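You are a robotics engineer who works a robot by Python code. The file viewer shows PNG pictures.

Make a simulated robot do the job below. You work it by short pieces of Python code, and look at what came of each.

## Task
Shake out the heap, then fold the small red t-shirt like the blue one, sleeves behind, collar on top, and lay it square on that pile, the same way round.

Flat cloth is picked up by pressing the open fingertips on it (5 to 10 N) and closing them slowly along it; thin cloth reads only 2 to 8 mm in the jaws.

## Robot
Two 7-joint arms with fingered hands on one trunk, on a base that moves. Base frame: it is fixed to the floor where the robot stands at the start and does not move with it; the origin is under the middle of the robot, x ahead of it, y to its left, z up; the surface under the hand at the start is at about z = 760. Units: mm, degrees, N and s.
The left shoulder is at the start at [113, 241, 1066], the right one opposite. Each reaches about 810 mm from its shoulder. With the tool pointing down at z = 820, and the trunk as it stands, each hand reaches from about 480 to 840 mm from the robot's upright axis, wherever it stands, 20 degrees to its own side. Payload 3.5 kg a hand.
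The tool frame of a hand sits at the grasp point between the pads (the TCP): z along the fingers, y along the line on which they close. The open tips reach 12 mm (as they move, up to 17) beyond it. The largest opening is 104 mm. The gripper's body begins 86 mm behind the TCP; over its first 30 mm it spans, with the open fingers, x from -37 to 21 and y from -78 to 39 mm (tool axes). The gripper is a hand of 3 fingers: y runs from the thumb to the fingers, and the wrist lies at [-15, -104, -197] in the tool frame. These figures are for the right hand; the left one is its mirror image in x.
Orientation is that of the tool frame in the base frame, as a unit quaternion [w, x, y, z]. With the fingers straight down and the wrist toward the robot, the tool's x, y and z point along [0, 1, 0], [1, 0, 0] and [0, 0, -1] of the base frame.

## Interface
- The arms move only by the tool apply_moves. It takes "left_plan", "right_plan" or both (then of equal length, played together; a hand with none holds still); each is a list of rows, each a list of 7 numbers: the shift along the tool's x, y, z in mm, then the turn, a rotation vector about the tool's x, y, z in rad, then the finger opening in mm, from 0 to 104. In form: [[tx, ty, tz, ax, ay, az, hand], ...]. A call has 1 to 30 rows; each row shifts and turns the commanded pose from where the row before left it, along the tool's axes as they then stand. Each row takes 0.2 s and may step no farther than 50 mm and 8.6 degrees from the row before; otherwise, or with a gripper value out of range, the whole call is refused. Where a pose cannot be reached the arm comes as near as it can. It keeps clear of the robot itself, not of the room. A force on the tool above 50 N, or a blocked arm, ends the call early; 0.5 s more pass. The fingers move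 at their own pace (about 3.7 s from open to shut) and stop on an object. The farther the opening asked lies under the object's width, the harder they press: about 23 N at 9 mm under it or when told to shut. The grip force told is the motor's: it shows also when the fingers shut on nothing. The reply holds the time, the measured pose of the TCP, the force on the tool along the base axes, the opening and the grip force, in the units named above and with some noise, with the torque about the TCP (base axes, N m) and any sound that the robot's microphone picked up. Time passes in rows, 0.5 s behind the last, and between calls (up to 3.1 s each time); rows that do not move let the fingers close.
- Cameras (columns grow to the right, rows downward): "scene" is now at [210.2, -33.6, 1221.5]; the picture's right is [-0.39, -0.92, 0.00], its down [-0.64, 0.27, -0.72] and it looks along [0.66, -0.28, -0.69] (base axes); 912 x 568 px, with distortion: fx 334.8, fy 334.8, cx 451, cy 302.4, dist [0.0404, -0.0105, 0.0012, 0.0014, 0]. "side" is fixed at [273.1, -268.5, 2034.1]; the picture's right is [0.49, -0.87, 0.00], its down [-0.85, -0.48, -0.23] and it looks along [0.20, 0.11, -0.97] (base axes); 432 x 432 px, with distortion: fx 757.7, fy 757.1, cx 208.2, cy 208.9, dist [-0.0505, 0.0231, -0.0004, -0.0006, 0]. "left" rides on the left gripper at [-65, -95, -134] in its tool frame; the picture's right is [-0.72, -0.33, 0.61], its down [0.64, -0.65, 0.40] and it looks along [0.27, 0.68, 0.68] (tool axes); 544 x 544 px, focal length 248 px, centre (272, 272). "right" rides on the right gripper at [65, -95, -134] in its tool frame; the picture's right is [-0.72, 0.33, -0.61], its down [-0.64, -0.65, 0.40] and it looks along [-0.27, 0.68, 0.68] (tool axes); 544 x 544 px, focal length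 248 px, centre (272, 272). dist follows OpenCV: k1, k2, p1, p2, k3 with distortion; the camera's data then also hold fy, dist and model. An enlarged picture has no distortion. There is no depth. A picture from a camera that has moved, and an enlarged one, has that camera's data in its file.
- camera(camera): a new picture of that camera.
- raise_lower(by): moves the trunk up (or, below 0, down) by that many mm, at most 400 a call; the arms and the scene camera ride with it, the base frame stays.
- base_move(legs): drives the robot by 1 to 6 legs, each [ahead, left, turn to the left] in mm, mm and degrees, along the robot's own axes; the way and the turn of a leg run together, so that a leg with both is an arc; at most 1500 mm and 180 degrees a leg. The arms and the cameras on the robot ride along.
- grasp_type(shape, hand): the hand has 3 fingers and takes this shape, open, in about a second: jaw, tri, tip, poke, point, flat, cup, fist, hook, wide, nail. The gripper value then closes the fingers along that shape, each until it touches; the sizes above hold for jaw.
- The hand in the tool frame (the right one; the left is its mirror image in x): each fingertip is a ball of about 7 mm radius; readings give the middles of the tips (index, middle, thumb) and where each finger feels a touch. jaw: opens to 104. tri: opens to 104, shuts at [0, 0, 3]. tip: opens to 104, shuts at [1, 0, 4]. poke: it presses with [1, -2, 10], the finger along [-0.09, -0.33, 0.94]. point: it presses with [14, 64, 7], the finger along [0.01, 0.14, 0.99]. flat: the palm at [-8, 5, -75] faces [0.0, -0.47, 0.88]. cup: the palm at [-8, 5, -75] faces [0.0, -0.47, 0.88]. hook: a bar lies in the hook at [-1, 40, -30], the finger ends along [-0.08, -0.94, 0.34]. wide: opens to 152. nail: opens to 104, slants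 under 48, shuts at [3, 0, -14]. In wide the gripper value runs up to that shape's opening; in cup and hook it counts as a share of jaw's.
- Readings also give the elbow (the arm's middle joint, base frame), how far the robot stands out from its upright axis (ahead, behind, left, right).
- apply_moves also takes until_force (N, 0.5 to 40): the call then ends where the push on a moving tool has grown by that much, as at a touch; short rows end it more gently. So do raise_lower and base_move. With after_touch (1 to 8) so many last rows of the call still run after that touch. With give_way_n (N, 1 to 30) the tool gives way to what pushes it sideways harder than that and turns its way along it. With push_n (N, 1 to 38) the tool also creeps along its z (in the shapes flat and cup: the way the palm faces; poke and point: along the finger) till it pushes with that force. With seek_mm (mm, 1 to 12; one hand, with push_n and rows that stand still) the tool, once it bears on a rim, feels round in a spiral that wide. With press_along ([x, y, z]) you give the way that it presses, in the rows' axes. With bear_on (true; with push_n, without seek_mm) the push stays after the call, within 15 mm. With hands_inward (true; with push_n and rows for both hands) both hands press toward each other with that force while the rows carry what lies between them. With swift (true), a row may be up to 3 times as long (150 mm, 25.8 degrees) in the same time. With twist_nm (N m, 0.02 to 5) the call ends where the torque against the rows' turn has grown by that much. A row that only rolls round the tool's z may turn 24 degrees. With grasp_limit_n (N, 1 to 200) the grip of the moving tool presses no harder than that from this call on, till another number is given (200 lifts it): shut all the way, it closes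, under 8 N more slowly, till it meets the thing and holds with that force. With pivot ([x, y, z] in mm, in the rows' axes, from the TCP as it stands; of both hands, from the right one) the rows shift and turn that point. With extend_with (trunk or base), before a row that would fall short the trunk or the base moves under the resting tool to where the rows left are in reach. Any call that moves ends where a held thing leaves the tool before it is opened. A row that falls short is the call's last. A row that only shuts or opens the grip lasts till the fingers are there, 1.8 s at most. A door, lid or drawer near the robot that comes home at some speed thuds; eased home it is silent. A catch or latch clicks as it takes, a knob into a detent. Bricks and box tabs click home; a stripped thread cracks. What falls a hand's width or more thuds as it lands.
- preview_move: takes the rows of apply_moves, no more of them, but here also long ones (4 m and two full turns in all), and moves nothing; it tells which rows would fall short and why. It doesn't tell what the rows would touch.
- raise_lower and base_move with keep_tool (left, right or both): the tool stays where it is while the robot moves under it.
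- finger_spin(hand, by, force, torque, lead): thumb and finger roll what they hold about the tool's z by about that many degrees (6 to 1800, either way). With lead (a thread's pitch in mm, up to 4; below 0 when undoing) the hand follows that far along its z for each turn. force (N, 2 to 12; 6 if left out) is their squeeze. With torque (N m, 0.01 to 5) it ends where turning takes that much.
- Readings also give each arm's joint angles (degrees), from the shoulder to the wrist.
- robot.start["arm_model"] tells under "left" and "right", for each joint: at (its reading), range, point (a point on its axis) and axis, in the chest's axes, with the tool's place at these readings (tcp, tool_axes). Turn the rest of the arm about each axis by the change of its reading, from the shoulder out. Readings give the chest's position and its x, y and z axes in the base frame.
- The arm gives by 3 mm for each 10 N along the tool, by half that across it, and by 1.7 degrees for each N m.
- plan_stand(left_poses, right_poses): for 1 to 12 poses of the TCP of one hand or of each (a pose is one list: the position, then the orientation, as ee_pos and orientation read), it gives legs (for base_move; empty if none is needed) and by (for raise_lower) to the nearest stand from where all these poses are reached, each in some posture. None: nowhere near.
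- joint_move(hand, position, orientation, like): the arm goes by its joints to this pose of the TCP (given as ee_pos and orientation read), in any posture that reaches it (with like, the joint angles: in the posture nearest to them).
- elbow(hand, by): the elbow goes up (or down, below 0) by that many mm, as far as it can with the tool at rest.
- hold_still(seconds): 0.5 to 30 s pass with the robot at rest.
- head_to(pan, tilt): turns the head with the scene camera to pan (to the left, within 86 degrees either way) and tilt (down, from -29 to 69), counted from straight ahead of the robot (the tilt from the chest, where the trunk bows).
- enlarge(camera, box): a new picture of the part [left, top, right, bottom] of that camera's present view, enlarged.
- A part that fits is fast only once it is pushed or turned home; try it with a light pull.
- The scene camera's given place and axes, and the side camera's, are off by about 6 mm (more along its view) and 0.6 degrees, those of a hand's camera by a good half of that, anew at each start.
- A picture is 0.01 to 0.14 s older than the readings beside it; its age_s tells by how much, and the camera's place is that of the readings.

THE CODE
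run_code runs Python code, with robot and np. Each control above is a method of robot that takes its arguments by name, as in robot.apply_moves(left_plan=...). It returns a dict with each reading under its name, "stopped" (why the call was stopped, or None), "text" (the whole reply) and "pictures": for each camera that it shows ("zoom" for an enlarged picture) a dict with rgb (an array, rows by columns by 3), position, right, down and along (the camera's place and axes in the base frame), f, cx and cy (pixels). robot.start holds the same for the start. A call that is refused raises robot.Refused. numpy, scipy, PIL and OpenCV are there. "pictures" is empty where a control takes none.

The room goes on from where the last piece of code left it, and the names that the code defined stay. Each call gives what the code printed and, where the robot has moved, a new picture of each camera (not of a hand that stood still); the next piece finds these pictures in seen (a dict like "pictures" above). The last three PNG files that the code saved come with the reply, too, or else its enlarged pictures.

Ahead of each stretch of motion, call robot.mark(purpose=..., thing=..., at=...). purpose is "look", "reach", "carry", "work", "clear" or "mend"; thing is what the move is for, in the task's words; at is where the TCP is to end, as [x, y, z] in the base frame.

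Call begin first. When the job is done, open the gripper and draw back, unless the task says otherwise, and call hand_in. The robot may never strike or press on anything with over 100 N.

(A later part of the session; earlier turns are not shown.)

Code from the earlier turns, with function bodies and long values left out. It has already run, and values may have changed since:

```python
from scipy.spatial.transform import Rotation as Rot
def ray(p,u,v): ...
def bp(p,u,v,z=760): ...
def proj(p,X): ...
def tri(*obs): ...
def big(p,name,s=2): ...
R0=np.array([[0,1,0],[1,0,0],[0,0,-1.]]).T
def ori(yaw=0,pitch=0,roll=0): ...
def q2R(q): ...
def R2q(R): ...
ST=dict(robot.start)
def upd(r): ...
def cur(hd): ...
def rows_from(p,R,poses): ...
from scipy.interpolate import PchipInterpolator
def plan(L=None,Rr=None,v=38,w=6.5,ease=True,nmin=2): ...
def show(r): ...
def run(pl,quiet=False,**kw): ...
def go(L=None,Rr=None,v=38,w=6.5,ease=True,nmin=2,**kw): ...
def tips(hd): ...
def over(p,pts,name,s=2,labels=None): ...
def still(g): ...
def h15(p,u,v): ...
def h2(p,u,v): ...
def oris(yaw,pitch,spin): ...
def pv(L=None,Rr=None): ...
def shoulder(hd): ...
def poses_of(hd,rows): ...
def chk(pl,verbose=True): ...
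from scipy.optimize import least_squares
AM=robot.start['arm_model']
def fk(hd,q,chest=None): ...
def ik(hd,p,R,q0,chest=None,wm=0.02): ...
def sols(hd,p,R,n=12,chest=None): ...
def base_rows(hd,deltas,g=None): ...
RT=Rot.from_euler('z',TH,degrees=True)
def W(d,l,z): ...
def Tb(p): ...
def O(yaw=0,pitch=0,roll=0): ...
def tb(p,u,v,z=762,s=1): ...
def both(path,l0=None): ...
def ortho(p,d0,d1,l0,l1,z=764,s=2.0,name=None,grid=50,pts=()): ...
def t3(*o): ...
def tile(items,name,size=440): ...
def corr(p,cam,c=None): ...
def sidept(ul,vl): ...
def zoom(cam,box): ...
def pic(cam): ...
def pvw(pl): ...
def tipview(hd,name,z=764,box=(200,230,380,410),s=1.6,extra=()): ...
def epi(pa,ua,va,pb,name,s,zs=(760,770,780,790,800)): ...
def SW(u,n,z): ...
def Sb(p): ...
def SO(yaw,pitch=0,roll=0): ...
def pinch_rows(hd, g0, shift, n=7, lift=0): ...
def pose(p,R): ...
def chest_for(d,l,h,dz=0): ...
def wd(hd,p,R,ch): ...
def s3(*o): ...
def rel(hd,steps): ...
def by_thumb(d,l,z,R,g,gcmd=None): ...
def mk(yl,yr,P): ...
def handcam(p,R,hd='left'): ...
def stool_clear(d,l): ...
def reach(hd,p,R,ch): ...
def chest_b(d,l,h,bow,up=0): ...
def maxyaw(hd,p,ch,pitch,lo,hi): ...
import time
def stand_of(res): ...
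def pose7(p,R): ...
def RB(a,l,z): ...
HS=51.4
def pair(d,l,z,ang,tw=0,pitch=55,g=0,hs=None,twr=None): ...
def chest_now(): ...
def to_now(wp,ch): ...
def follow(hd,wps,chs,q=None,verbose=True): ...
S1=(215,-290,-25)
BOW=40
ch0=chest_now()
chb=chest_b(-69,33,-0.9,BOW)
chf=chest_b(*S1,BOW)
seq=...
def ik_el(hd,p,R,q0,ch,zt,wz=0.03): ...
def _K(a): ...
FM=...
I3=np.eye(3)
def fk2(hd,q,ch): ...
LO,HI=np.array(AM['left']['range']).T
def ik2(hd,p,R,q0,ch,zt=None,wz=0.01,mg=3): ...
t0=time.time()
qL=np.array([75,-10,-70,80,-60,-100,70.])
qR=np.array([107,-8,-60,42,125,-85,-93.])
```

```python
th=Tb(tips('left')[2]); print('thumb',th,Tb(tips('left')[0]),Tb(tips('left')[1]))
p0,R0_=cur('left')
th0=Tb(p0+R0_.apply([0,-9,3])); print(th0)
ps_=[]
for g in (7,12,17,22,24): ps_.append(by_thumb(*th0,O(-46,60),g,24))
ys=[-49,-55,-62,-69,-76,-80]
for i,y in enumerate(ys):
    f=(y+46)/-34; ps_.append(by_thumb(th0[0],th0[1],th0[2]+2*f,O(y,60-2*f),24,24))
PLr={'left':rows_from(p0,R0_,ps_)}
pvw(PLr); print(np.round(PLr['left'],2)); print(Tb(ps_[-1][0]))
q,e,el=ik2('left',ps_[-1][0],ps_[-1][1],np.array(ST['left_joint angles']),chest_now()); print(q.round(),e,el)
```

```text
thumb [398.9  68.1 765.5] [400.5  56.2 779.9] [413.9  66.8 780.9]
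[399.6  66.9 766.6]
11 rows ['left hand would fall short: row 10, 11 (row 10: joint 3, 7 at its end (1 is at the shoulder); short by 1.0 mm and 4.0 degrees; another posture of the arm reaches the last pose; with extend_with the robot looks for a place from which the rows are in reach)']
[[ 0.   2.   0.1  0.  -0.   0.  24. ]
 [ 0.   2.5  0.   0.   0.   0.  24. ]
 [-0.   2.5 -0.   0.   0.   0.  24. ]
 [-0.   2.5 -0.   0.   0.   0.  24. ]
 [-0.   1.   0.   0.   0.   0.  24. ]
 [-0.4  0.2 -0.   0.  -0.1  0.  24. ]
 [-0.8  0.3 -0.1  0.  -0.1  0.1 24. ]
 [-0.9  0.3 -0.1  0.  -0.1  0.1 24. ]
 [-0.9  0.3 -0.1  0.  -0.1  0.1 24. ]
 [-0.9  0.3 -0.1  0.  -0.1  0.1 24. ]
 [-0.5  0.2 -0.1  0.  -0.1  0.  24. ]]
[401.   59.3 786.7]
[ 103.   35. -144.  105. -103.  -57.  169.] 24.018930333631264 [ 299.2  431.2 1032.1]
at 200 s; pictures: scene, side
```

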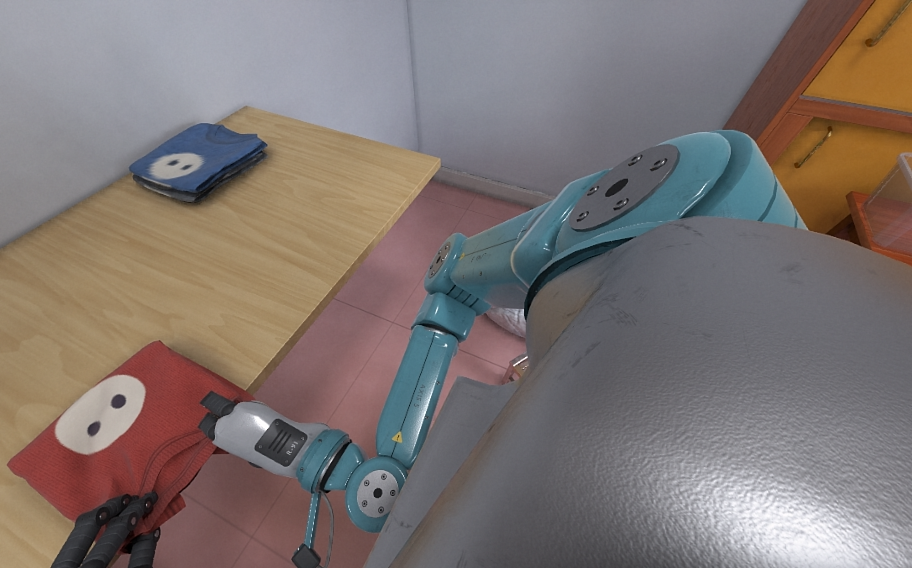

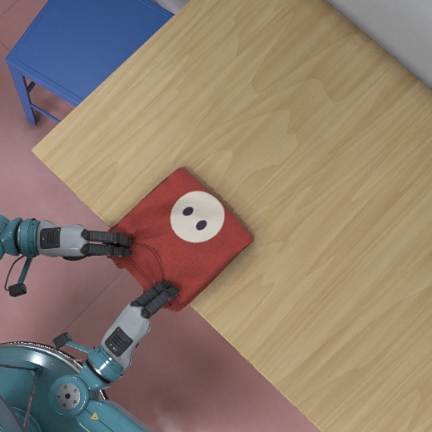

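```python
ch0=chest_now(); q0=np.array(ST['left_joint angles'])
for name,(p,R) in {'now':cur('left'),'y-80':ps_[-1][:2]}.items():
    q=q0.copy(); print(name)
    for zt in (960,930,900,870,840,810,790,770):
        q,e,el=ik2('left',p,R,q,ch0,zt,wz=0.05); print(' ',zt,'e %.1f'%e,q.round().astype(int).tolist(),el.round())
for y,pt,ro in [(-72,58,0),(-76,58,0),(-76,70,0),(-80,70,0),(-76,48,0),(-80,45,0)]:
    wp=by_thumb(*th0,O(y,pt,ro),24); q,e,el=ik2('left',wp[0],wp[1],q0,ch0,mg=1); print(y,pt,ro,'e %.1f'%e,q.round().astype(int).tolist(),el.round())
```

```text
now
  960 e 0.0 [83, 41, -129, 116, -77, -64, 135] [263. 452. 960.]
  930 e 0.0 [71, 46, -113, 116, -82, -53, 132] [227. 472. 930.]
  900 e 0.0 [56, 49, -96, 116, -87, -43, 131] [188. 481. 900.]
  870 e 0.0 [41, 48, -77, 116, -93, -32, 131] [148. 479. 870.]
  840 e 0.0 [26, 44, -58, 116, -103, -20, 135] [105. 465. 840.]
  810 e 0.0 [14, 36, -41, 116, -140, -8, 165] [ 60. 434. 810.]
  790 e 0.1 [13, 35, -40, 116, -145, -7, 169] [ 57. 432. 809.]
  770 e 0.1 [13, 35, -40, 116, -145, -7, 169] [ 57. 431. 808.]
y-80
  960 e 24.0 [103, 35, -144, 105, -103, -57, 169] [ 299.  431. 1032.]
  930 e 24.0 [103, 35, -144, 105, -103, -57, 169] [ 299.  431. 1032.]
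  900 e 24.0 [102, 35, -144, 105, -103, -57, 169] [ 299.  431. 1032.]
  870 e 24.0 [102, 35, -144, 105, -103, -57, 169] [ 299.  431. 1032.]
  840 e 24.0 [102, 35, -144, 105, -103, -57, 169] [ 299.  431. 1031.]
  810 e 24.0 [102, 35, -144, 105, -103, -57, 169] [ 299.  431. 1031.]
  790 e 24.0 [102, 35, -144, 105, -103, -57, 169] [ 299.  431. 1031.]
  770 e 24.0 [102, 35, -144, 105, -103, -57, 169] [ 299.  431. 1031.]
-72 58 0 e 2.3 [103, 34, -146, 104, -99, -60, 171] [ 302.  427. 1032.]
-76 58 0 e 11.4 [103, 34, -146, 104, -101, -59, 171] [ 303.  426. 1034.]
-76 70 0 e 14.8 [96, 31, -146, 96, -104, -75, 171] [ 304.  412. 1000.]
-80 70 0 e 24.1 [96, 31, -146, 96, -106, -74, 171] [ 305.  411. 1001.]
-76 48 0 e 8.5 [109, 34, -146, 109, -97, -47, 171] [ 303.  428. 1062.]
-80 45 0 e 16.2 [111, 34, -146, 110, -98, -43, 171] [ 305.  426. 1071.]
at 200 s; pictures: none, as the robot has not moved
```

```python
p0,R0_=cur('left'); ps_=[]
for g in (7,12,17,22): ps_.append(by_thumb(*th0,O(-46,60),g,24))
for y in [-48,-52,-57,-62,-66,-70,-72]:
    f=(y+46)/-26; ps_.append(by_thumb(th0[0],th0[1],th0[2]+1*f,O(y,60-3*f),24,24))
PLr={'left':rows_from(p0,R0_,ps_)}
if pvw(PLr):
    robot.mark(purpose='reach',thing='red t-shirt, collar end: side pinch for the turn onto the pile',at=[float(x) for x in ps_[-1][0]])
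    r=run(PLr)
    print(Tb(tips('left')[2]))
    ZB1=zoom('side',[95,160,265,330]); ortho(ZB1,340,610,-120,150,z=770,s=3,name='a.png')
    big(pic('right'),'b.png',1.5); big(pic('left'),'c.png',1.5)
```

```text
11 rows ['every row is in reach']
t 203.1 stopped=None
 left p=[404.0, -46.6, 784.3] F=[-1.8, -0.7, -1.4] w=25.7 gf=0.0 J=[104, 34, -147, 104, -99, -59, 173] el=[403.0, 331.0, 1037.0]
 right p=[378.4, -139.9, 775.2] F=[2.3, 1.5, 2.8] w=0.9 gf=22.9 J=[51, 28, -101, 117, -65, -98, 95] el=[108.0, -367.0, 839.0]
   ["left joints allow a turn about the tool's z of: [100.0, -190.0]"]
[398.7  67.7 765.7]
at 204 s; pictures: scene, left, side, a.png, b.png, c.png
```

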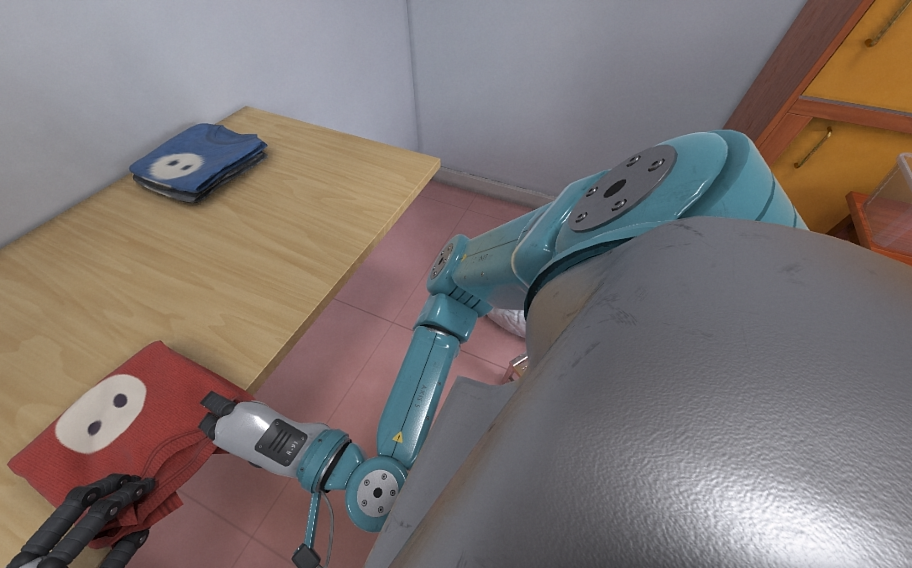

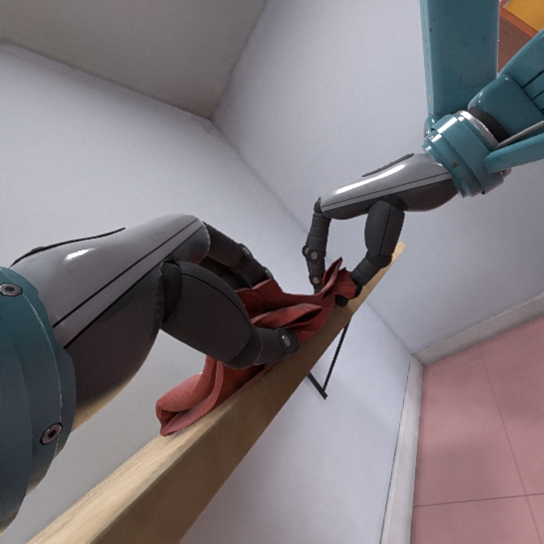

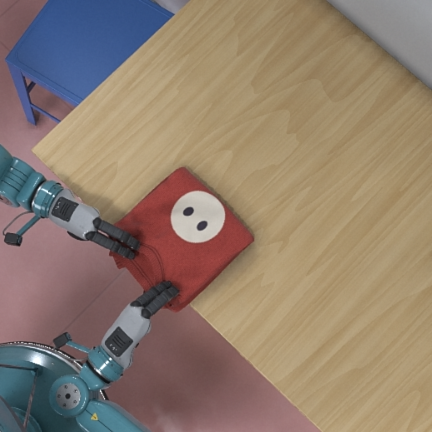

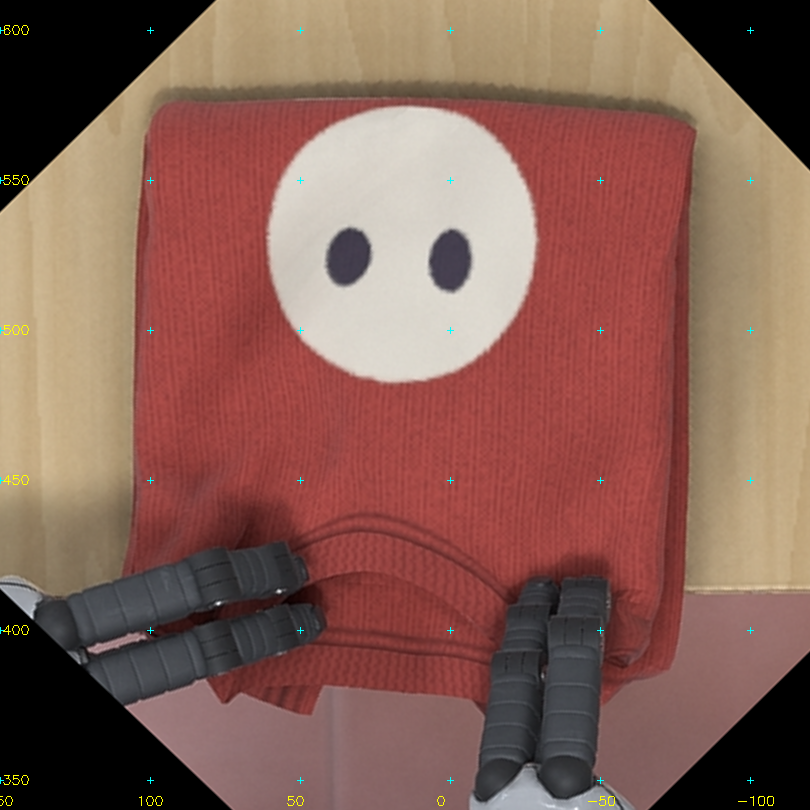

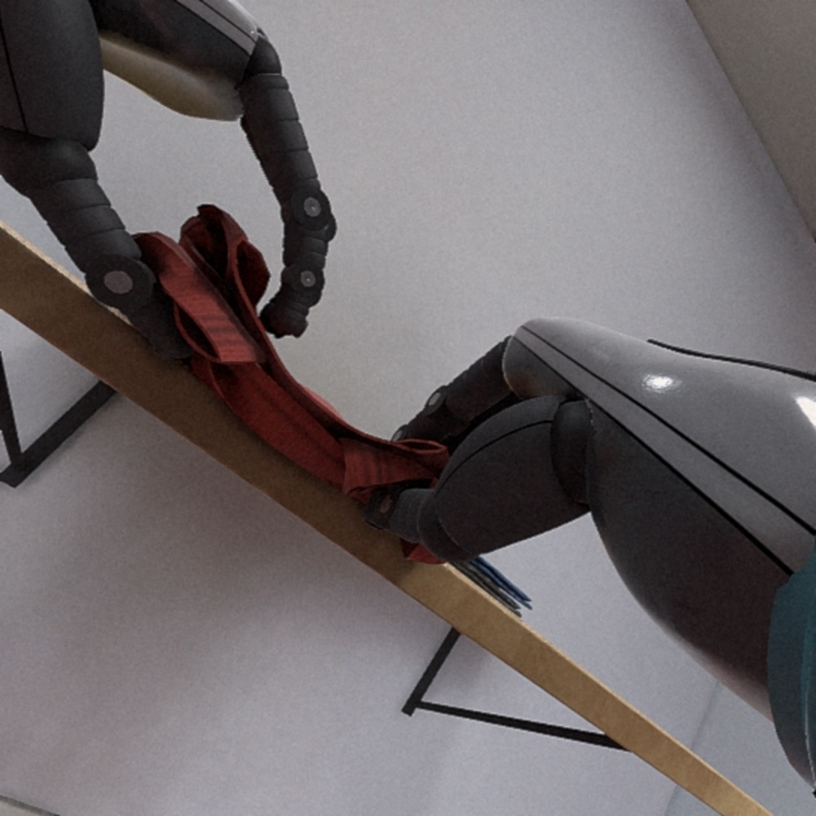

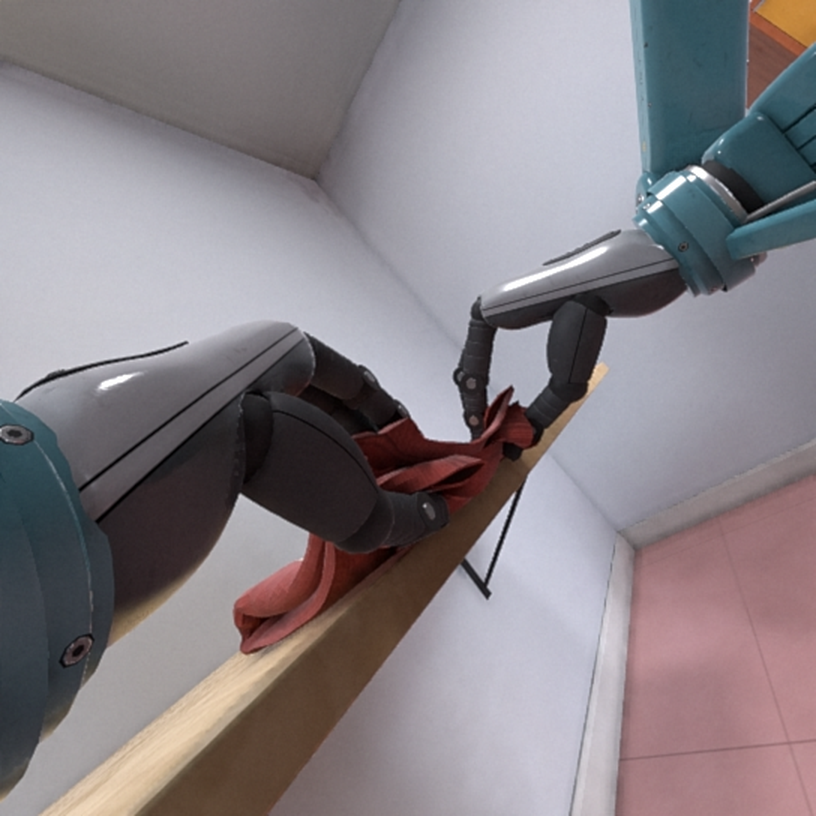

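```python
p0,R0_=cur('left')
rows=[[0,-1.5,0,0,0,0,0],[0,-2.6,0,0,0,0,0],[0,-2.6,0,0,0,0,0],[0,-2.4,0,0,0,0,0],[0,-1.4,0,0,0,0,0],still(0),still(0)]
r=run({'left':rows})
print(Tb(cur('left')[0]),Tb(cur('right')[0]),Tb(tips('left')), (RT.inv()*cur('left')[1]*Rot.from_matrix(R0).inv()).as_euler('ZYX',degrees=True),(RT.inv()*cur('right')[1]*Rot.from_matrix(R0).inv()).as_euler('ZYX',degrees=True))
ZB1=zoom('side',[95,160,265,330]); ortho(ZB1,340,610,-120,150,z=770,s=3,name='a.png')
big(pic('right'),'b.png',1.5)
```

```text
t 205.5 stopped=None
 left p=[402.7, -41.4, 776.6] F=[-1.1, -2.3, 1.2] w=0.0 gf=22.8 J=[102, 34, -147, 103, -100, -60, 173] el=[402.0, 333.0, 1031.0]
 right p=[378.5, -140.0, 776.0] F=[2.5, 2.4, 2.2] w=0.9 gf=23.1 J=[52, 28, -101, 117, -65, -98, 95] el=[108.0, -367.0, 839.0]
   ["left joints allow a turn about the tool's z of: [100.0, -10.0]"]
[399.7  64.2 776.6] [401.8 -37.3 776. ] [[393.2  56.4 777.5]
 [413.3  59.  779.2]
 [398.5  67.5 763.4]] [-71.7 -57.   -0.4] [  0.3 -60.   -0.2]
at 206 s; pictures: scene, left, side, a.png, b.png
```

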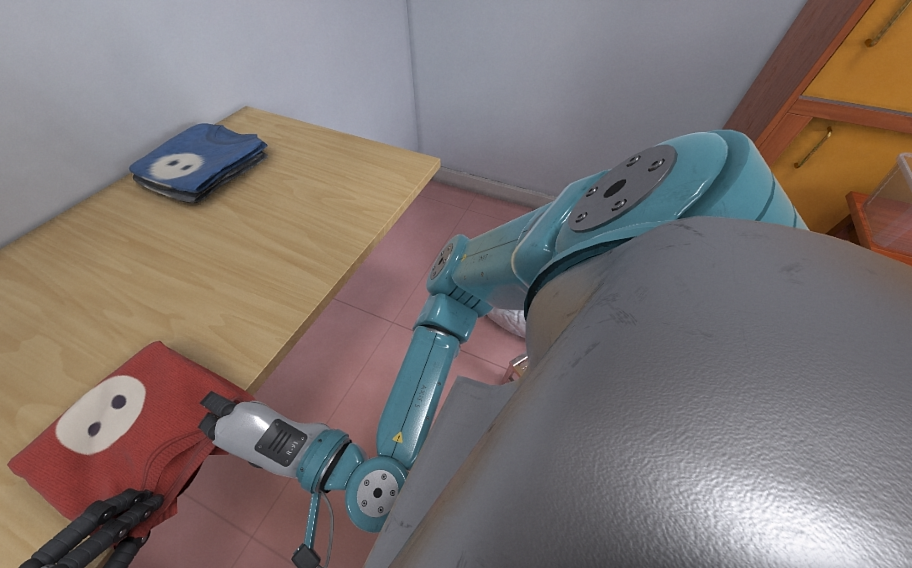

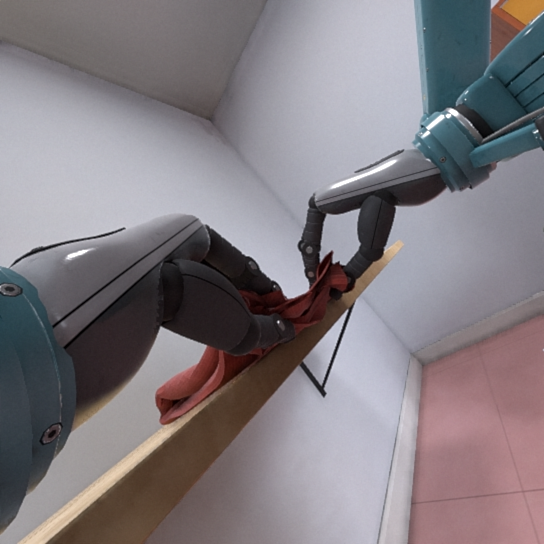

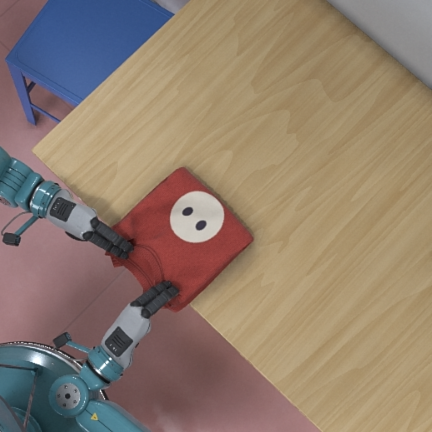

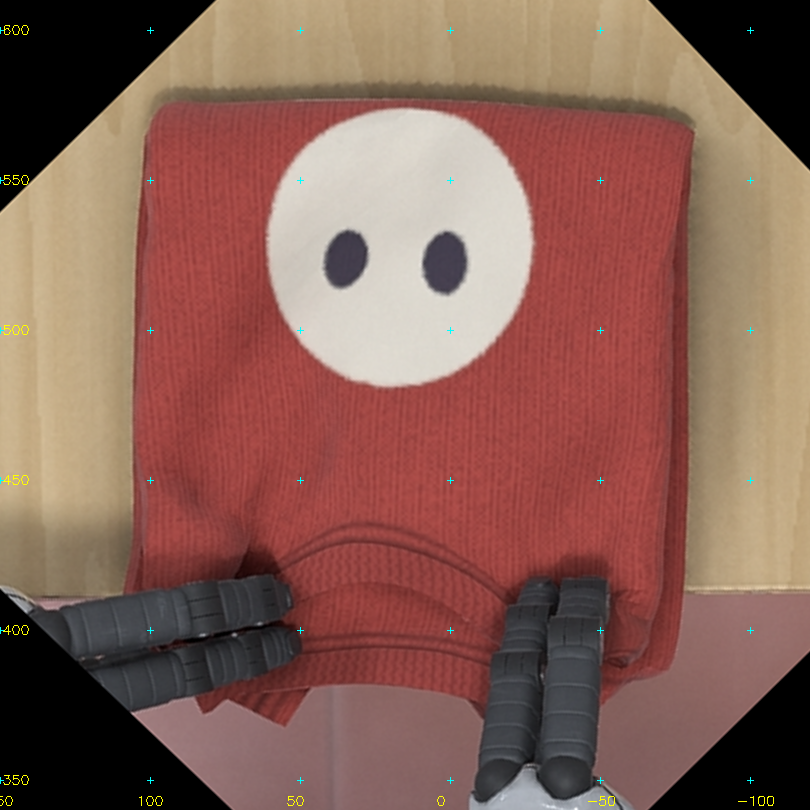

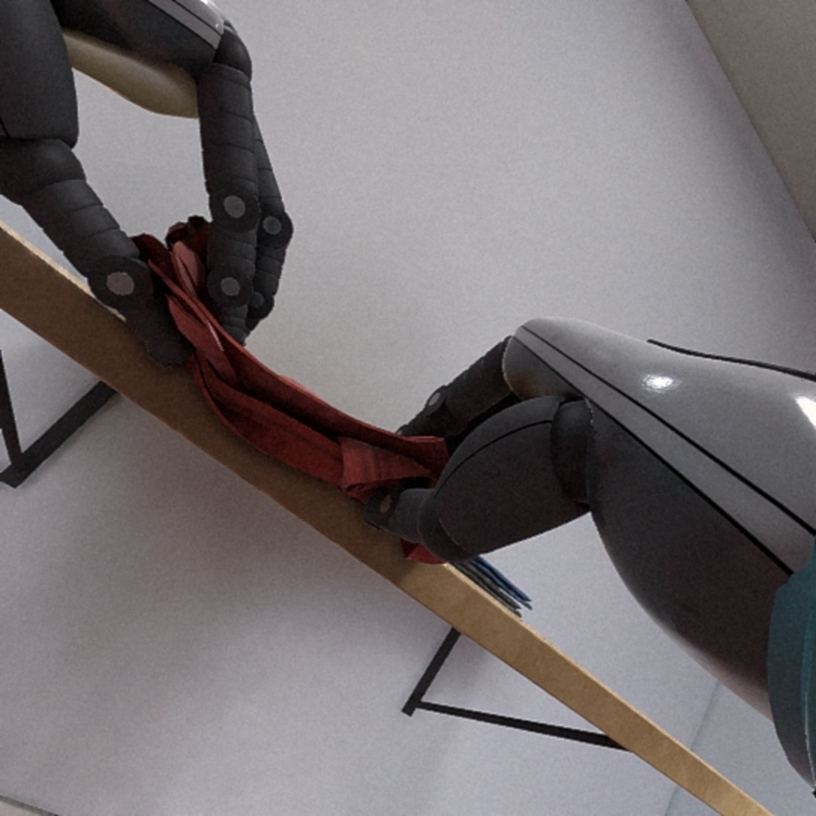

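```python
HS=50.8
def pair(d,l,z,ang,twl=0,twr=0,pl=57,pr=60,g=0,hs=None):
    hs=HS if hs is None else hs
    a=np.radians(ang); e=np.array([-np.sin(a),np.cos(a)])*hs
    return (W(d+e[0],l+e[1],z),O(ang-72.9+twl,pl),g),(W(d-e[0],l-e[1],z),O(ang-.9+twr,pr),g)
def follow(hd,wps,chs,q=None,n=4):
    q=np.array(ST[hd+'_joint angles']) if q is None else q
    for wp,ch in zip(wps,chs):
        q,e,el=ik2(hd,wp[0],wp[1],q,ch,zt=1000,wz=0.003,mg=1)
        print(hd[0],'e %.1f'%e,np.round(q).astype(int).tolist(),'el',el.round().astype(int),'wd',round(wd(hd,wp[0],wp[1],ch)))
    return q
A=[pair(406,13.5,805,3,0,0,56,58),pair(440,14,865,6,0,0,55,54),pair(500,16,930,10,0,0,53,50),pair(548,20,990,16,0,0,50,46),pair(565,40,1030,42,0,0,48,44),pair(566,60,1035,78,-8,-8,46,44)]
PA=plan([a[0] for a in A],[a[1] for a in A],v=26,w=5); pvw(PA)
S1=(225,-297,-8); BOW=28; chf=chest_b(*S1,BOW); chb=chest_b(-69,33,-.9,BOW); ch0=chest_now()
B=[pair(861,-345,985,95.2,-16,-12,46,44),pair(861,-420,905,95.2,-16,-12,48,46),pair(861,-503,815,95.2,-16,-12,50,48)]
for i,hd in enumerate(('left','right')): follow(hd,[s[i] for s in A+[pair(566,60,1006,78,-8,-8,46,44)]+B],[ch0]*len(A)+[chb]+[chf]*3)
```

```text
24 rows ['left hand would fall short: row 7, 8 (row 7: joint 3, 7 at its end (1 is at the shoulder); short by 25.0 mm and 1.0 degrees; another posture of the arm reaches the last pose; with extend_with the robot looks for a place from which the rows are in reach)']
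l e 0.0 [103, 41, -139, 110, -101, -49, 171] el [ 282  456 1036] wd 382
l e 1.4 [117, 40, -143, 115, -90, -48, 171] el [ 285  453 1094] wd 363
l e 5.7 [103, 52, -107, 113, -90, -17, 171] el [ 253  490 1050] wd 375
l e 0.0 [100, 50, -89, 108, 25, -2, 61] el [ 260  484 1048] wd 386
l e 0.0 [86, 43, -65, 125, 17, -53, 63] el [ 274  458 1003] wd 319
l e 0.0 [92, 23, -71, 126, 2, -100, 73] el [ 327  362 1011] wd 316
l e 0.0 [85, 9, -55, 139, -16, -114, 47] el [379 292 883] wd 258
l e 0.0 [73, -8, -57, 126, -49, -114, 36] el [ 647 -181  836] wd 316
l e 0.0 [76, -8, -75, 108, -45, -114, 61] el [ 652 -185  843] wd 389
l e 0.0 [88, -20, -98, 77, -23, -114, 95] el [ 653 -245  892] wd 490
r e 0.0 [67, 27, -113, 124, -53, -106, 98] el [ 253 -324  887] wd 323
r e 0.0 [83, 30, -110, 132, -35, -103, 98] el [ 287 -338  953] wd 288
r e 0.0 [91, 36, -95, 130, -15, -85, 93] el [ 291 -362 1000] wd 300
r e 0.0 [88, 36, -74, 120, 4, -68, 74] el [ 289 -365 1000] wd 339
r e 0.0 [87, 34, -59, 100, 46, -36, 30] el [ 293 -358 1000] wd 416
r e 0.0 [92, 20, -56, 65, 116, -43, -47] el [ 326 -292 1019] wd 520
r e 0.0 [106, 32, -64, 90, 109, -32, -28] el [ 374 -350  989] wd 451
r e 0.0 [109, 19, -68, 62, 142, -55, -67] el [ 651 -673 1000] wd 527
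r e 0.0 [106, 27, -79, 58, 161, -60, -88] el [ 630 -710  979] wd 535
r e 0.0 [98, 24, -77, 34, 163, -80, -102] el [ 627 -693  939] wd 572
at 206 s; pictures: scene, side
```

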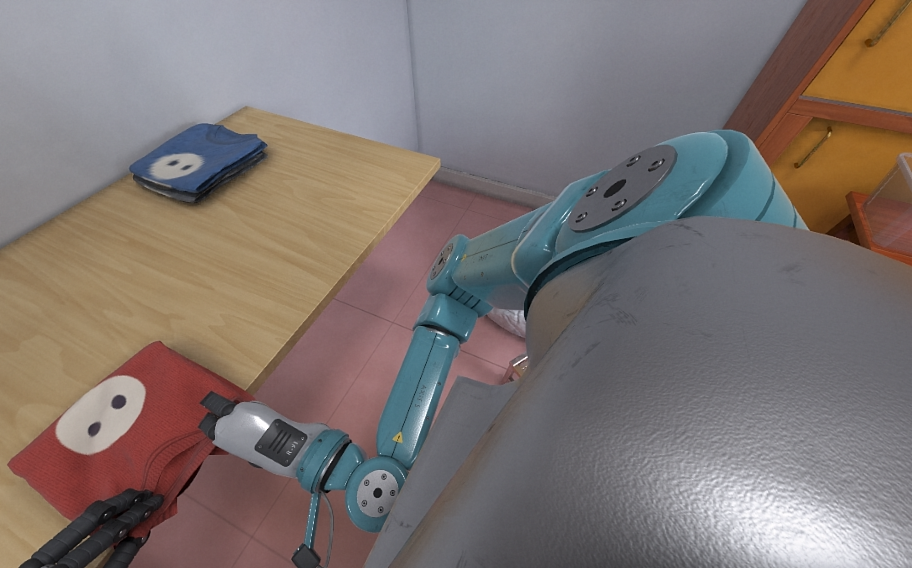

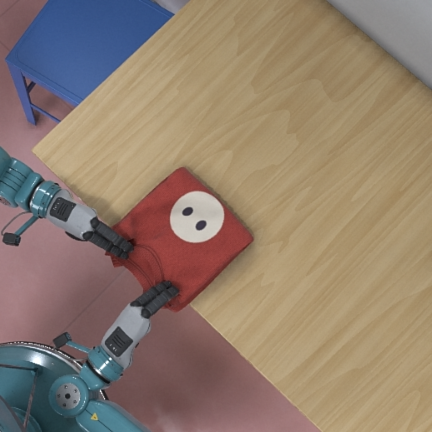

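```python
qL=np.array([80,0,-75,105,-35,-105,60.])
def elmax(wp,ch,j6=104):
    global LO
    L0=LO.copy(); LO=LO.copy(); LO[5]=-j6-3
    q,e,el=ik2('left',wp[0],wp[1],qL,ch,zt=1100,wz=0.005); LO=L0
    return '%4d%s'%(el[2],' ' if e<1 else '!')
for S_1,bow in [((225,-297,-8),28),((225,-297,-8),22),((225,-297,-3),28),((225,-297,-3),22),((225,-297,-12),22)]:
    ch=chest_b(*S_1,bow)
    for pl in (55,40):
      s='%s bow %d pitch %d: '%(S_1,bow,pl)
      for yl in (5,-3,-10):
        s+=' | y%d'%yl
        for l,z in ((-345,985),(-420,905),(-503,815)):
            s+=elmax((W(810,l-4,z),O(yl,pl)),ch)
      print(s)
```

```text
(225, -297, -8) bow 28 pitch 55:  | y5 812  811  835  | y-3 824  830  853  | y-10 852  863  889 
(225, -297, -8) bow 28 pitch 40:  | y5 814! 807  837  | y-3 811  812  858  | y-10 810  832  973 
(225, -297, -8) bow 22 pitch 55:  | y5 845  849  885  | y-3 872  878  917  | y-10 934  932  966 
(225, -297, -8) bow 22 pitch 40:  | y5 836  841  898  | y-3 837  860 1000  | y-10 852  931 1047 
(225, -297, -3) bow 28 pitch 55:  | y5 827  830  840! | y-3 844  853  881  | y-10 884  895  942 
(225, -297, -3) bow 28 pitch 40:  | y5 824! 825  879! | y-3 824  835  927  | y-10 827  870 1004 
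(225, -297, -3) bow 22 pitch 55:  | y5 864  871  864! | y-3 900  909  896  | y-10 976  986  958 
(225, -297, -3) bow 22 pitch 40:  | y5 850  864  903! | y-3 858  898  949  | y-10 900 1066  976 
(225, -297, -12) bow 22 pitch 55:  | y5 832  834  859  | y-3 855  859  884  | y-10 905  904  931 
(225, -297, -12) bow 22 pitch 40:  | y5 826  826  864  | y-3 825  840  906  | y-10 832  881  988
at 206 s; pictures: none, as the robot has not moved
```

```python
A=[pair(404,13.5,803,4,2,0,56,58),pair(435,14,862,11,5,0,55,54),pair(492,14,928,22,5,0,54,50),pair(548,14,985,36,0,0,53,47),pair(580,22,1015,55,-8,-4,52,45),pair(595,30,1020,74,-18,-10,52,44)]
PA=plan([a[0] for a in A],[a[1] for a in A],v=24,w=4.5); pvw(PA)
S1=(228,-297,-5); BOW=23; chf=chest_b(*S1,BOW); chb=chest_b(-69,33,-.9,BOW); ch0=chest_now()
B=[pair(861,-345,985,95.2,-30,-14,55,44),pair(861,-420,905,95.2,-27,-15,55,44),pair(861,-503,815,95.2,-20,-16,50,42)]
for i,hd in enumerate(('left','right')): follow(hd,[s[i] for s in A+[pair(595,30,1004,74,-18,-10,52,44)]+B],[ch0]*len(A)+[chb]+[chf]*3)
Bn=[tuple(to_now(w_,chf) for w_ in b) for b in B]
PB=plan([a[0] for a in A+Bn],[a[1] for a in A+Bn],v=38,w=6.5); pvw(PB)
```

```text
20 rows ['every row is in reach']
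l e 0.0 [99, 44, -134, 112, -98, -47, 165] el [ 272  467 1022] wd 372
l e 0.0 [92, 53, -113, 123, -75, -32, 142] el [ 238  498 1010] wd 327
l e 0.0 [86, 52, -92, 127, -32, -32, 104] el [ 241  492 1000] wd 310
l e 0.0 [87, 45, -79, 125, -6, -42, 82] el [ 267  466 1000] wd 320
l e 0.0 [88, 37, -74, 124, 0, -60, 75] el [ 293  430 1000] wd 325
l e 0.0 [89, 29, -75, 122, -3, -74, 76] el [ 312  394 1000] wd 334
l e 0.0 [102, 31, -80, 132, -2, -84, 80] el [ 361  398 1000] wd 292
l e 0.0 [104, 15, -90, 129, -12, -111, 86] el [ 702  -47 1000] wd 304
l e 0.0 [105, -3, -106, 108, -9, -113, 103] el [ 694 -140  999] wd 389
l e 0.0 [86, -22, -103, 71, -17, -105, 101] el [ 628 -230  921] wd 505
r e 0.0 [68, 28, -113, 124, -54, -106, 99] el [ 253 -327  889] wd 322
r e 0.0 [89, 32, -117, 133, -34, -99, 105] el [ 292 -348  979] wd 284
r e 0.0 [89, 44, -93, 129, -16, -64, 92] el [ 263 -400 1000] wd 301
r e 0.0 [86, 44, -71, 111, 17, -33, 61] el [ 265 -398 1000] wd 375
r e 0.0 [88, 34, -61, 88, 81, -26, -6] el [ 294 -358 1003] wd 459
r e 0.0 [92, 23, -58, 63, 117, -40, -48] el [ 321 -304 1016] wd 524
r e 0.0 [99, 30, -62, 80, 111, -33, -36] el [ 349 -345  996] wd 481
r e 0.0 [101, 22, -63, 61, 138, -55, -67] el [ 639 -662 1000] wd 529
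r e 0.0 [100, 30, -79, 58, 159, -58, -87] el [ 618 -701  991] wd 536
r e 0.0 [94, 29, -82, 38, 163, -73, -101] el [ 613 -695  962] wd 567
24 rows ['every row is in reach']
at 206 s; pictures: scene, side
```

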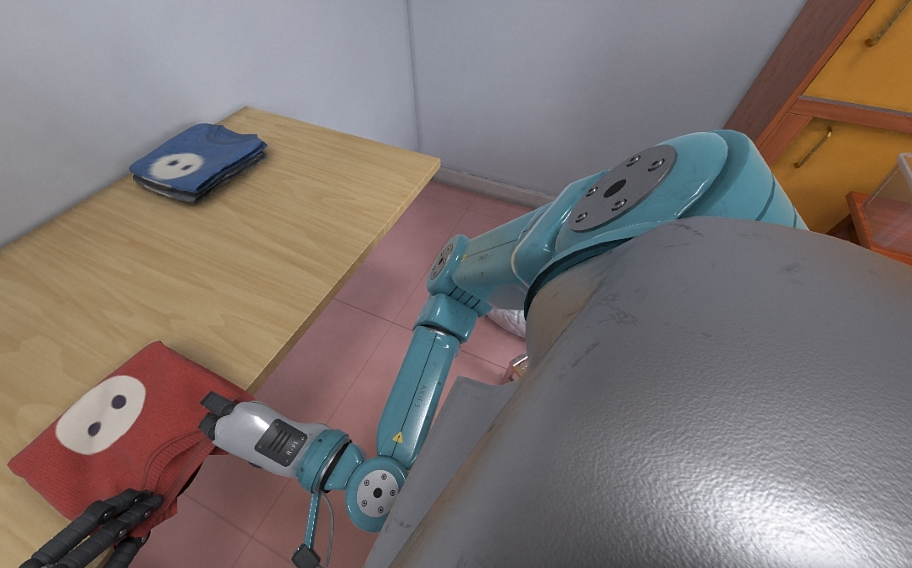

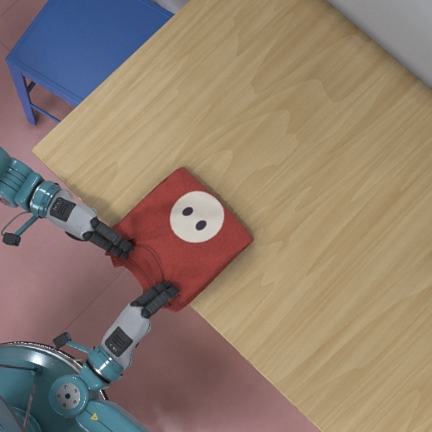

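```python
def pairplan(P,v=24,w=4.5,g=0):
    P=np.array(P,float)   # d,l,z,ang,twl,twr,pl,pr ; first row = present state
    seg=[max(np.linalg.norm(b[:3]-a[:3])/v,np.abs([b[3]-a[3]+b[4]-a[4],b[3]-a[3]+b[5]-a[5],b[6]-a[6],b[7]-a[7]]).max()/w,.3) for a,b in zip(P[:-1],P[1:])]
    s=np.r_[0,np.cumsum(seg)]; N=int(np.ceil(s[-1]))+2
    sp=np.ones(N)
    if N>=4: sp[[0,-1]]=.4; sp[[1,-2]]=.8
    t=np.clip(np.cumsum(sp)/sp.sum()*s[-1],0,s[-1]); X=PchipInterpolator(s,P)(t)
    ws=[pair(*x,g=g) for x in X]
    return {hd:rows_from(*cur(hd),[w_[i] for w_ in ws]) for i,hd in enumerate(('left','right'))}
def ypr(hd):
    e=(RT.inv()*cur(hd)[1]*Rot.from_matrix(R0).inv()).as_euler('ZYX',degrees=True); return e*[1,-1,1]
def pstate():
    L,R_=Tb(cur('left')[0]),Tb(cur('right')[0]); m=(L+R_)/2; e=L-R_; ang=np.degrees(np.arctan2(-e[0],e[1]))
    a,b=ypr('left'),ypr('right')
    return [*m,ang,a[0]-ang+72.9,b[0]-ang+.9,a[1],b[1]]
print(np.round(pstate(),1))
PA=pairplan([pstate(),(404,13.5,803,4,2,0,56,58),(435,14,862,11,5,0,55,54),(492,14,928,22,5,0,54,50),(548,14,985,36,0,0,53,47),(580,22,1012,55,-8,-4,52,45),(595,30,1018,74,-18,-10,52,44)],v=19,w=3.8)
if pvw(PA):
    robot.mark(purpose='carry',thing='folded red t-shirt to the pile',at=[float(x) for x in W(595,30,1018)])
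    r=run(PA)
    big(pic('left'),'a.png',1.5); big(pic('right'),'b.png',1.5)
```

```text
[400.8  13.5 776.3   1.2   0.    0.   57.   60. ]
24 rows ['every row is in reach']
t 211.1 stopped=None
 left p=[540.7, -98.9, 1017.6] F=[2.6, 0.2, -0.1] w=0.0 gf=23.0 J=[126, 26, -115, 121, 3, -74, 113] el=[399.0, 288.0, 1158.0]
 right p=[625.5, -151.8, 1018.0] F=[-1.7, 0.0, -0.2] w=0.0 gf=22.9 J=[122, 24, -119, 64, 27, 30, 81] el=[226.0, -379.0, 1135.0]
   ["left joints allow a turn about the tool's z of: [350.0, -90.0]", "right joints allow a turn about the tool's z of: [160.0, -30.0]"]
at 212 s; pictures: scene, right, left, side, a.png, b.png
```

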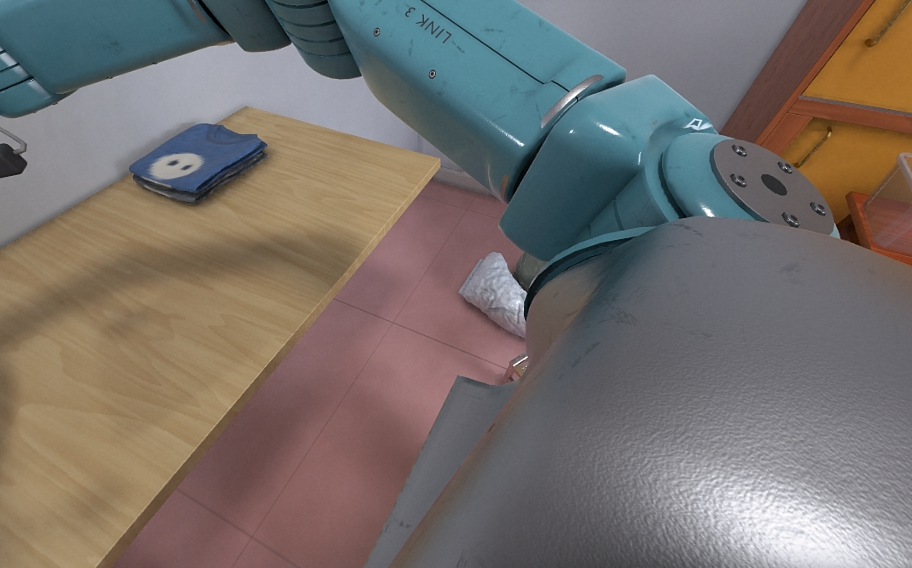

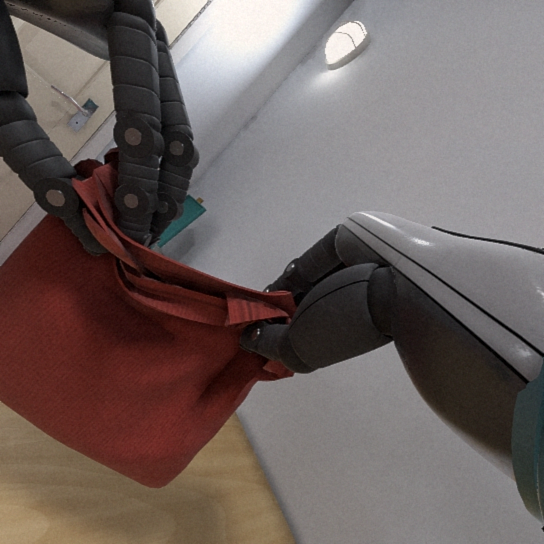

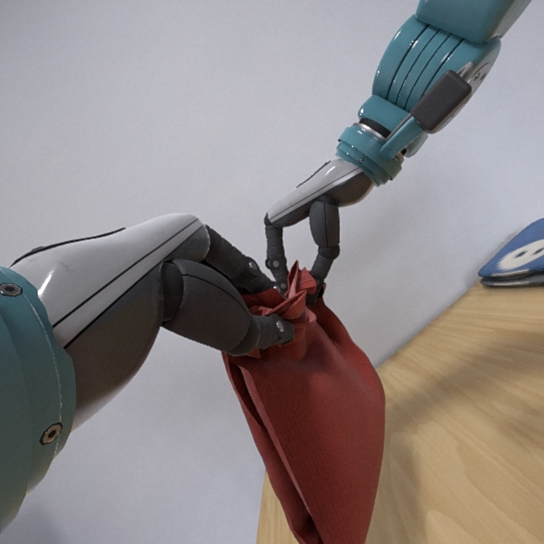

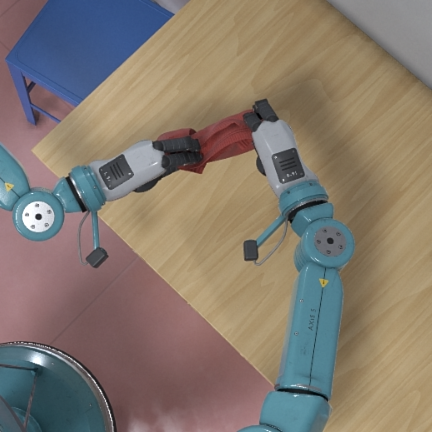

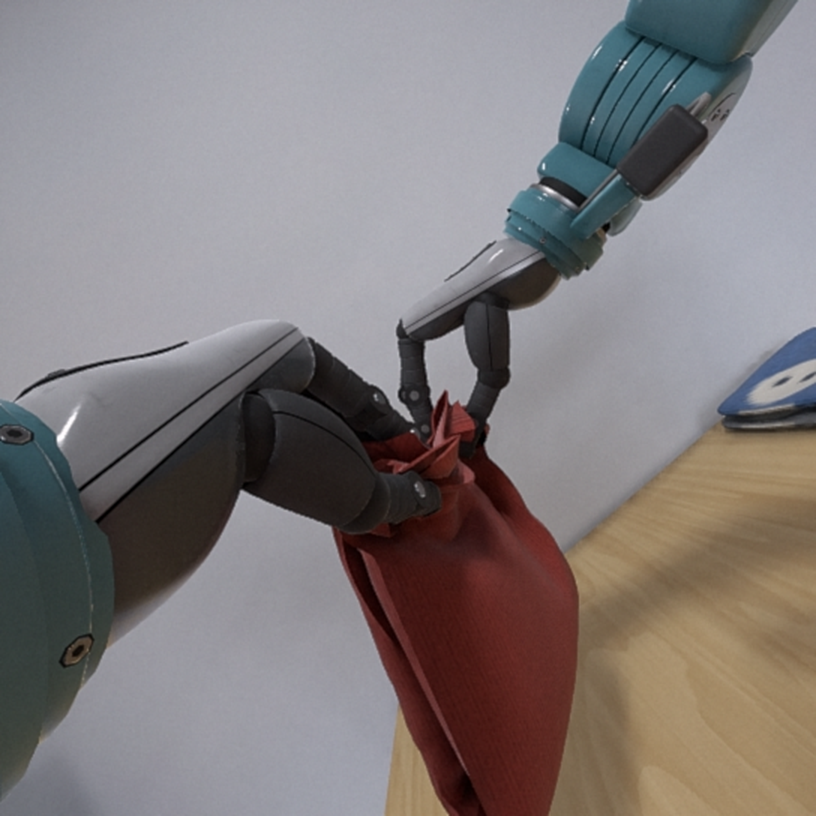

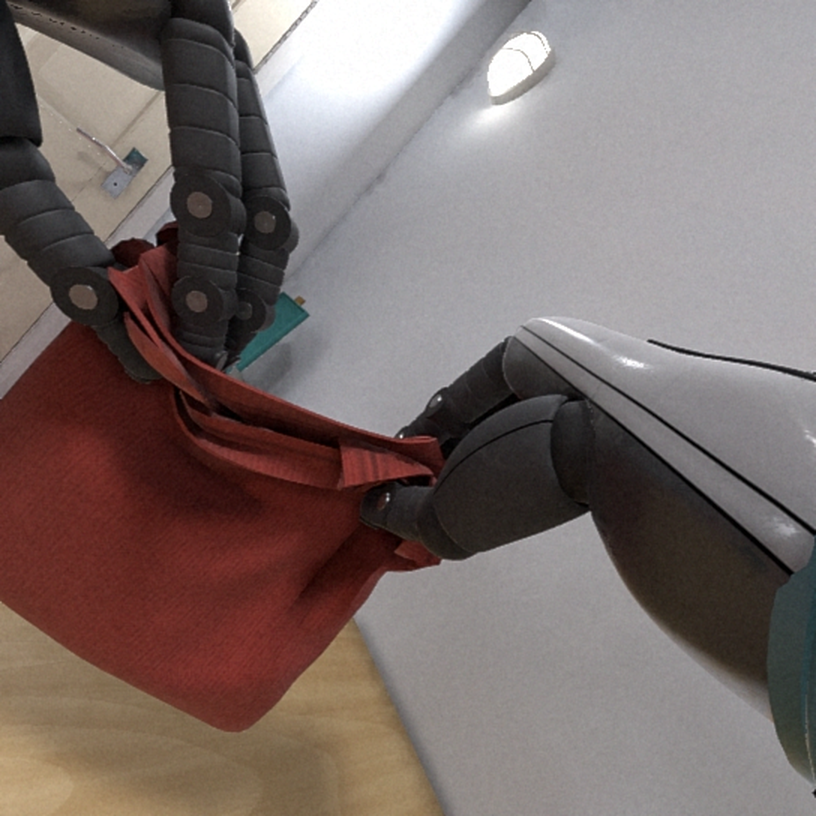

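```python
r=upd(robot.raise_lower(by=-17)); show(r); print(ST['chest position'],ST['chest axes'],ST['stands out'])
print(np.round(pstate(),1))
PA=pairplan([pstate(),(565,42,1003,99.3,-28,-14,54,44)],v=19,w=3.8)
if r['stopped'] is None and pvw(PA):
    r=run(PA)
    r=upd(robot.head_to(pan=-10,tilt=36))
    Zs=zoom('side',[0,300,132,432]); big(Zs,'a.png',1.2)
    bx,by,bh=ST['robot x, y, heading']; Rb=Rot.from_euler('z',bh,degrees=True)
    for a,l,z in [(165,0,740),(165,0,760),(185,0,760),(200,0,900),(240,0,1000)]: print(a,l,z,np.round(proj(Zs,RB(a,l,z))*1.2))
```

```text
t 212.8 stopped=None
 left p=[540.5, -98.2, 1000.7] F=[2.4, -1.0, 0.2] w=0.0 gf=23.2 J=[72, 22, -55, 123, -7, -73, 55] el=[381.0, 271.0, 900.0]
 right p=[625.7, -151.6, 1001.7] F=[-1.2, 0.5, -0.5] w=0.0 gf=23.1 J=[117, 27, -107, 66, 7, 26, 93] el=[227.0, -396.0, 1096.0]
[35.6, 24.4, 1055.9] [[0.9258, -0.2566, -0.2777], [0.2671, 0.9637, -0.0001], [0.2676, -0.0741, 0.9607]] [740.0, 240.0, 400.0, 430.0]
[ 595.6   30.3 1001.2   72.9  -17.3   -9.    51.8   44. ]
8 rows ['every row is in reach']
t 215.0 stopped=None
 left p=[506.3, -100.4, 1002.3] F=[3.9, 1.1, 1.0] w=0.0 gf=22.4 J=[71, 9, -62, 123, -28, -95, 56] el=[369.0, 204.0, 886.0]
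 right p=[606.7, -111.9, 1001.4] F=[-2.8, -1.3, -0.9] w=0.0 gf=23.2 J=[113, 14, -104, 40, 6, 60, 92] el=[266.0, -335.0, 1078.0]
   ["left joints allow a turn about the tool's z of: [290.0, -60.0]", "right joints allow a turn about the tool's z of: [80.0, 0.0]"]
165 0 740 [[ 37. 373.]]
165 0 760 [[ 25. 374.]]
185 0 760 [[ 61. 339.]]
200 0 900 [[  0. 311.]]
240 0 1000 [[ 11. 225.]]
at 217 s; pictures: scene, right, left, side, a.png
```

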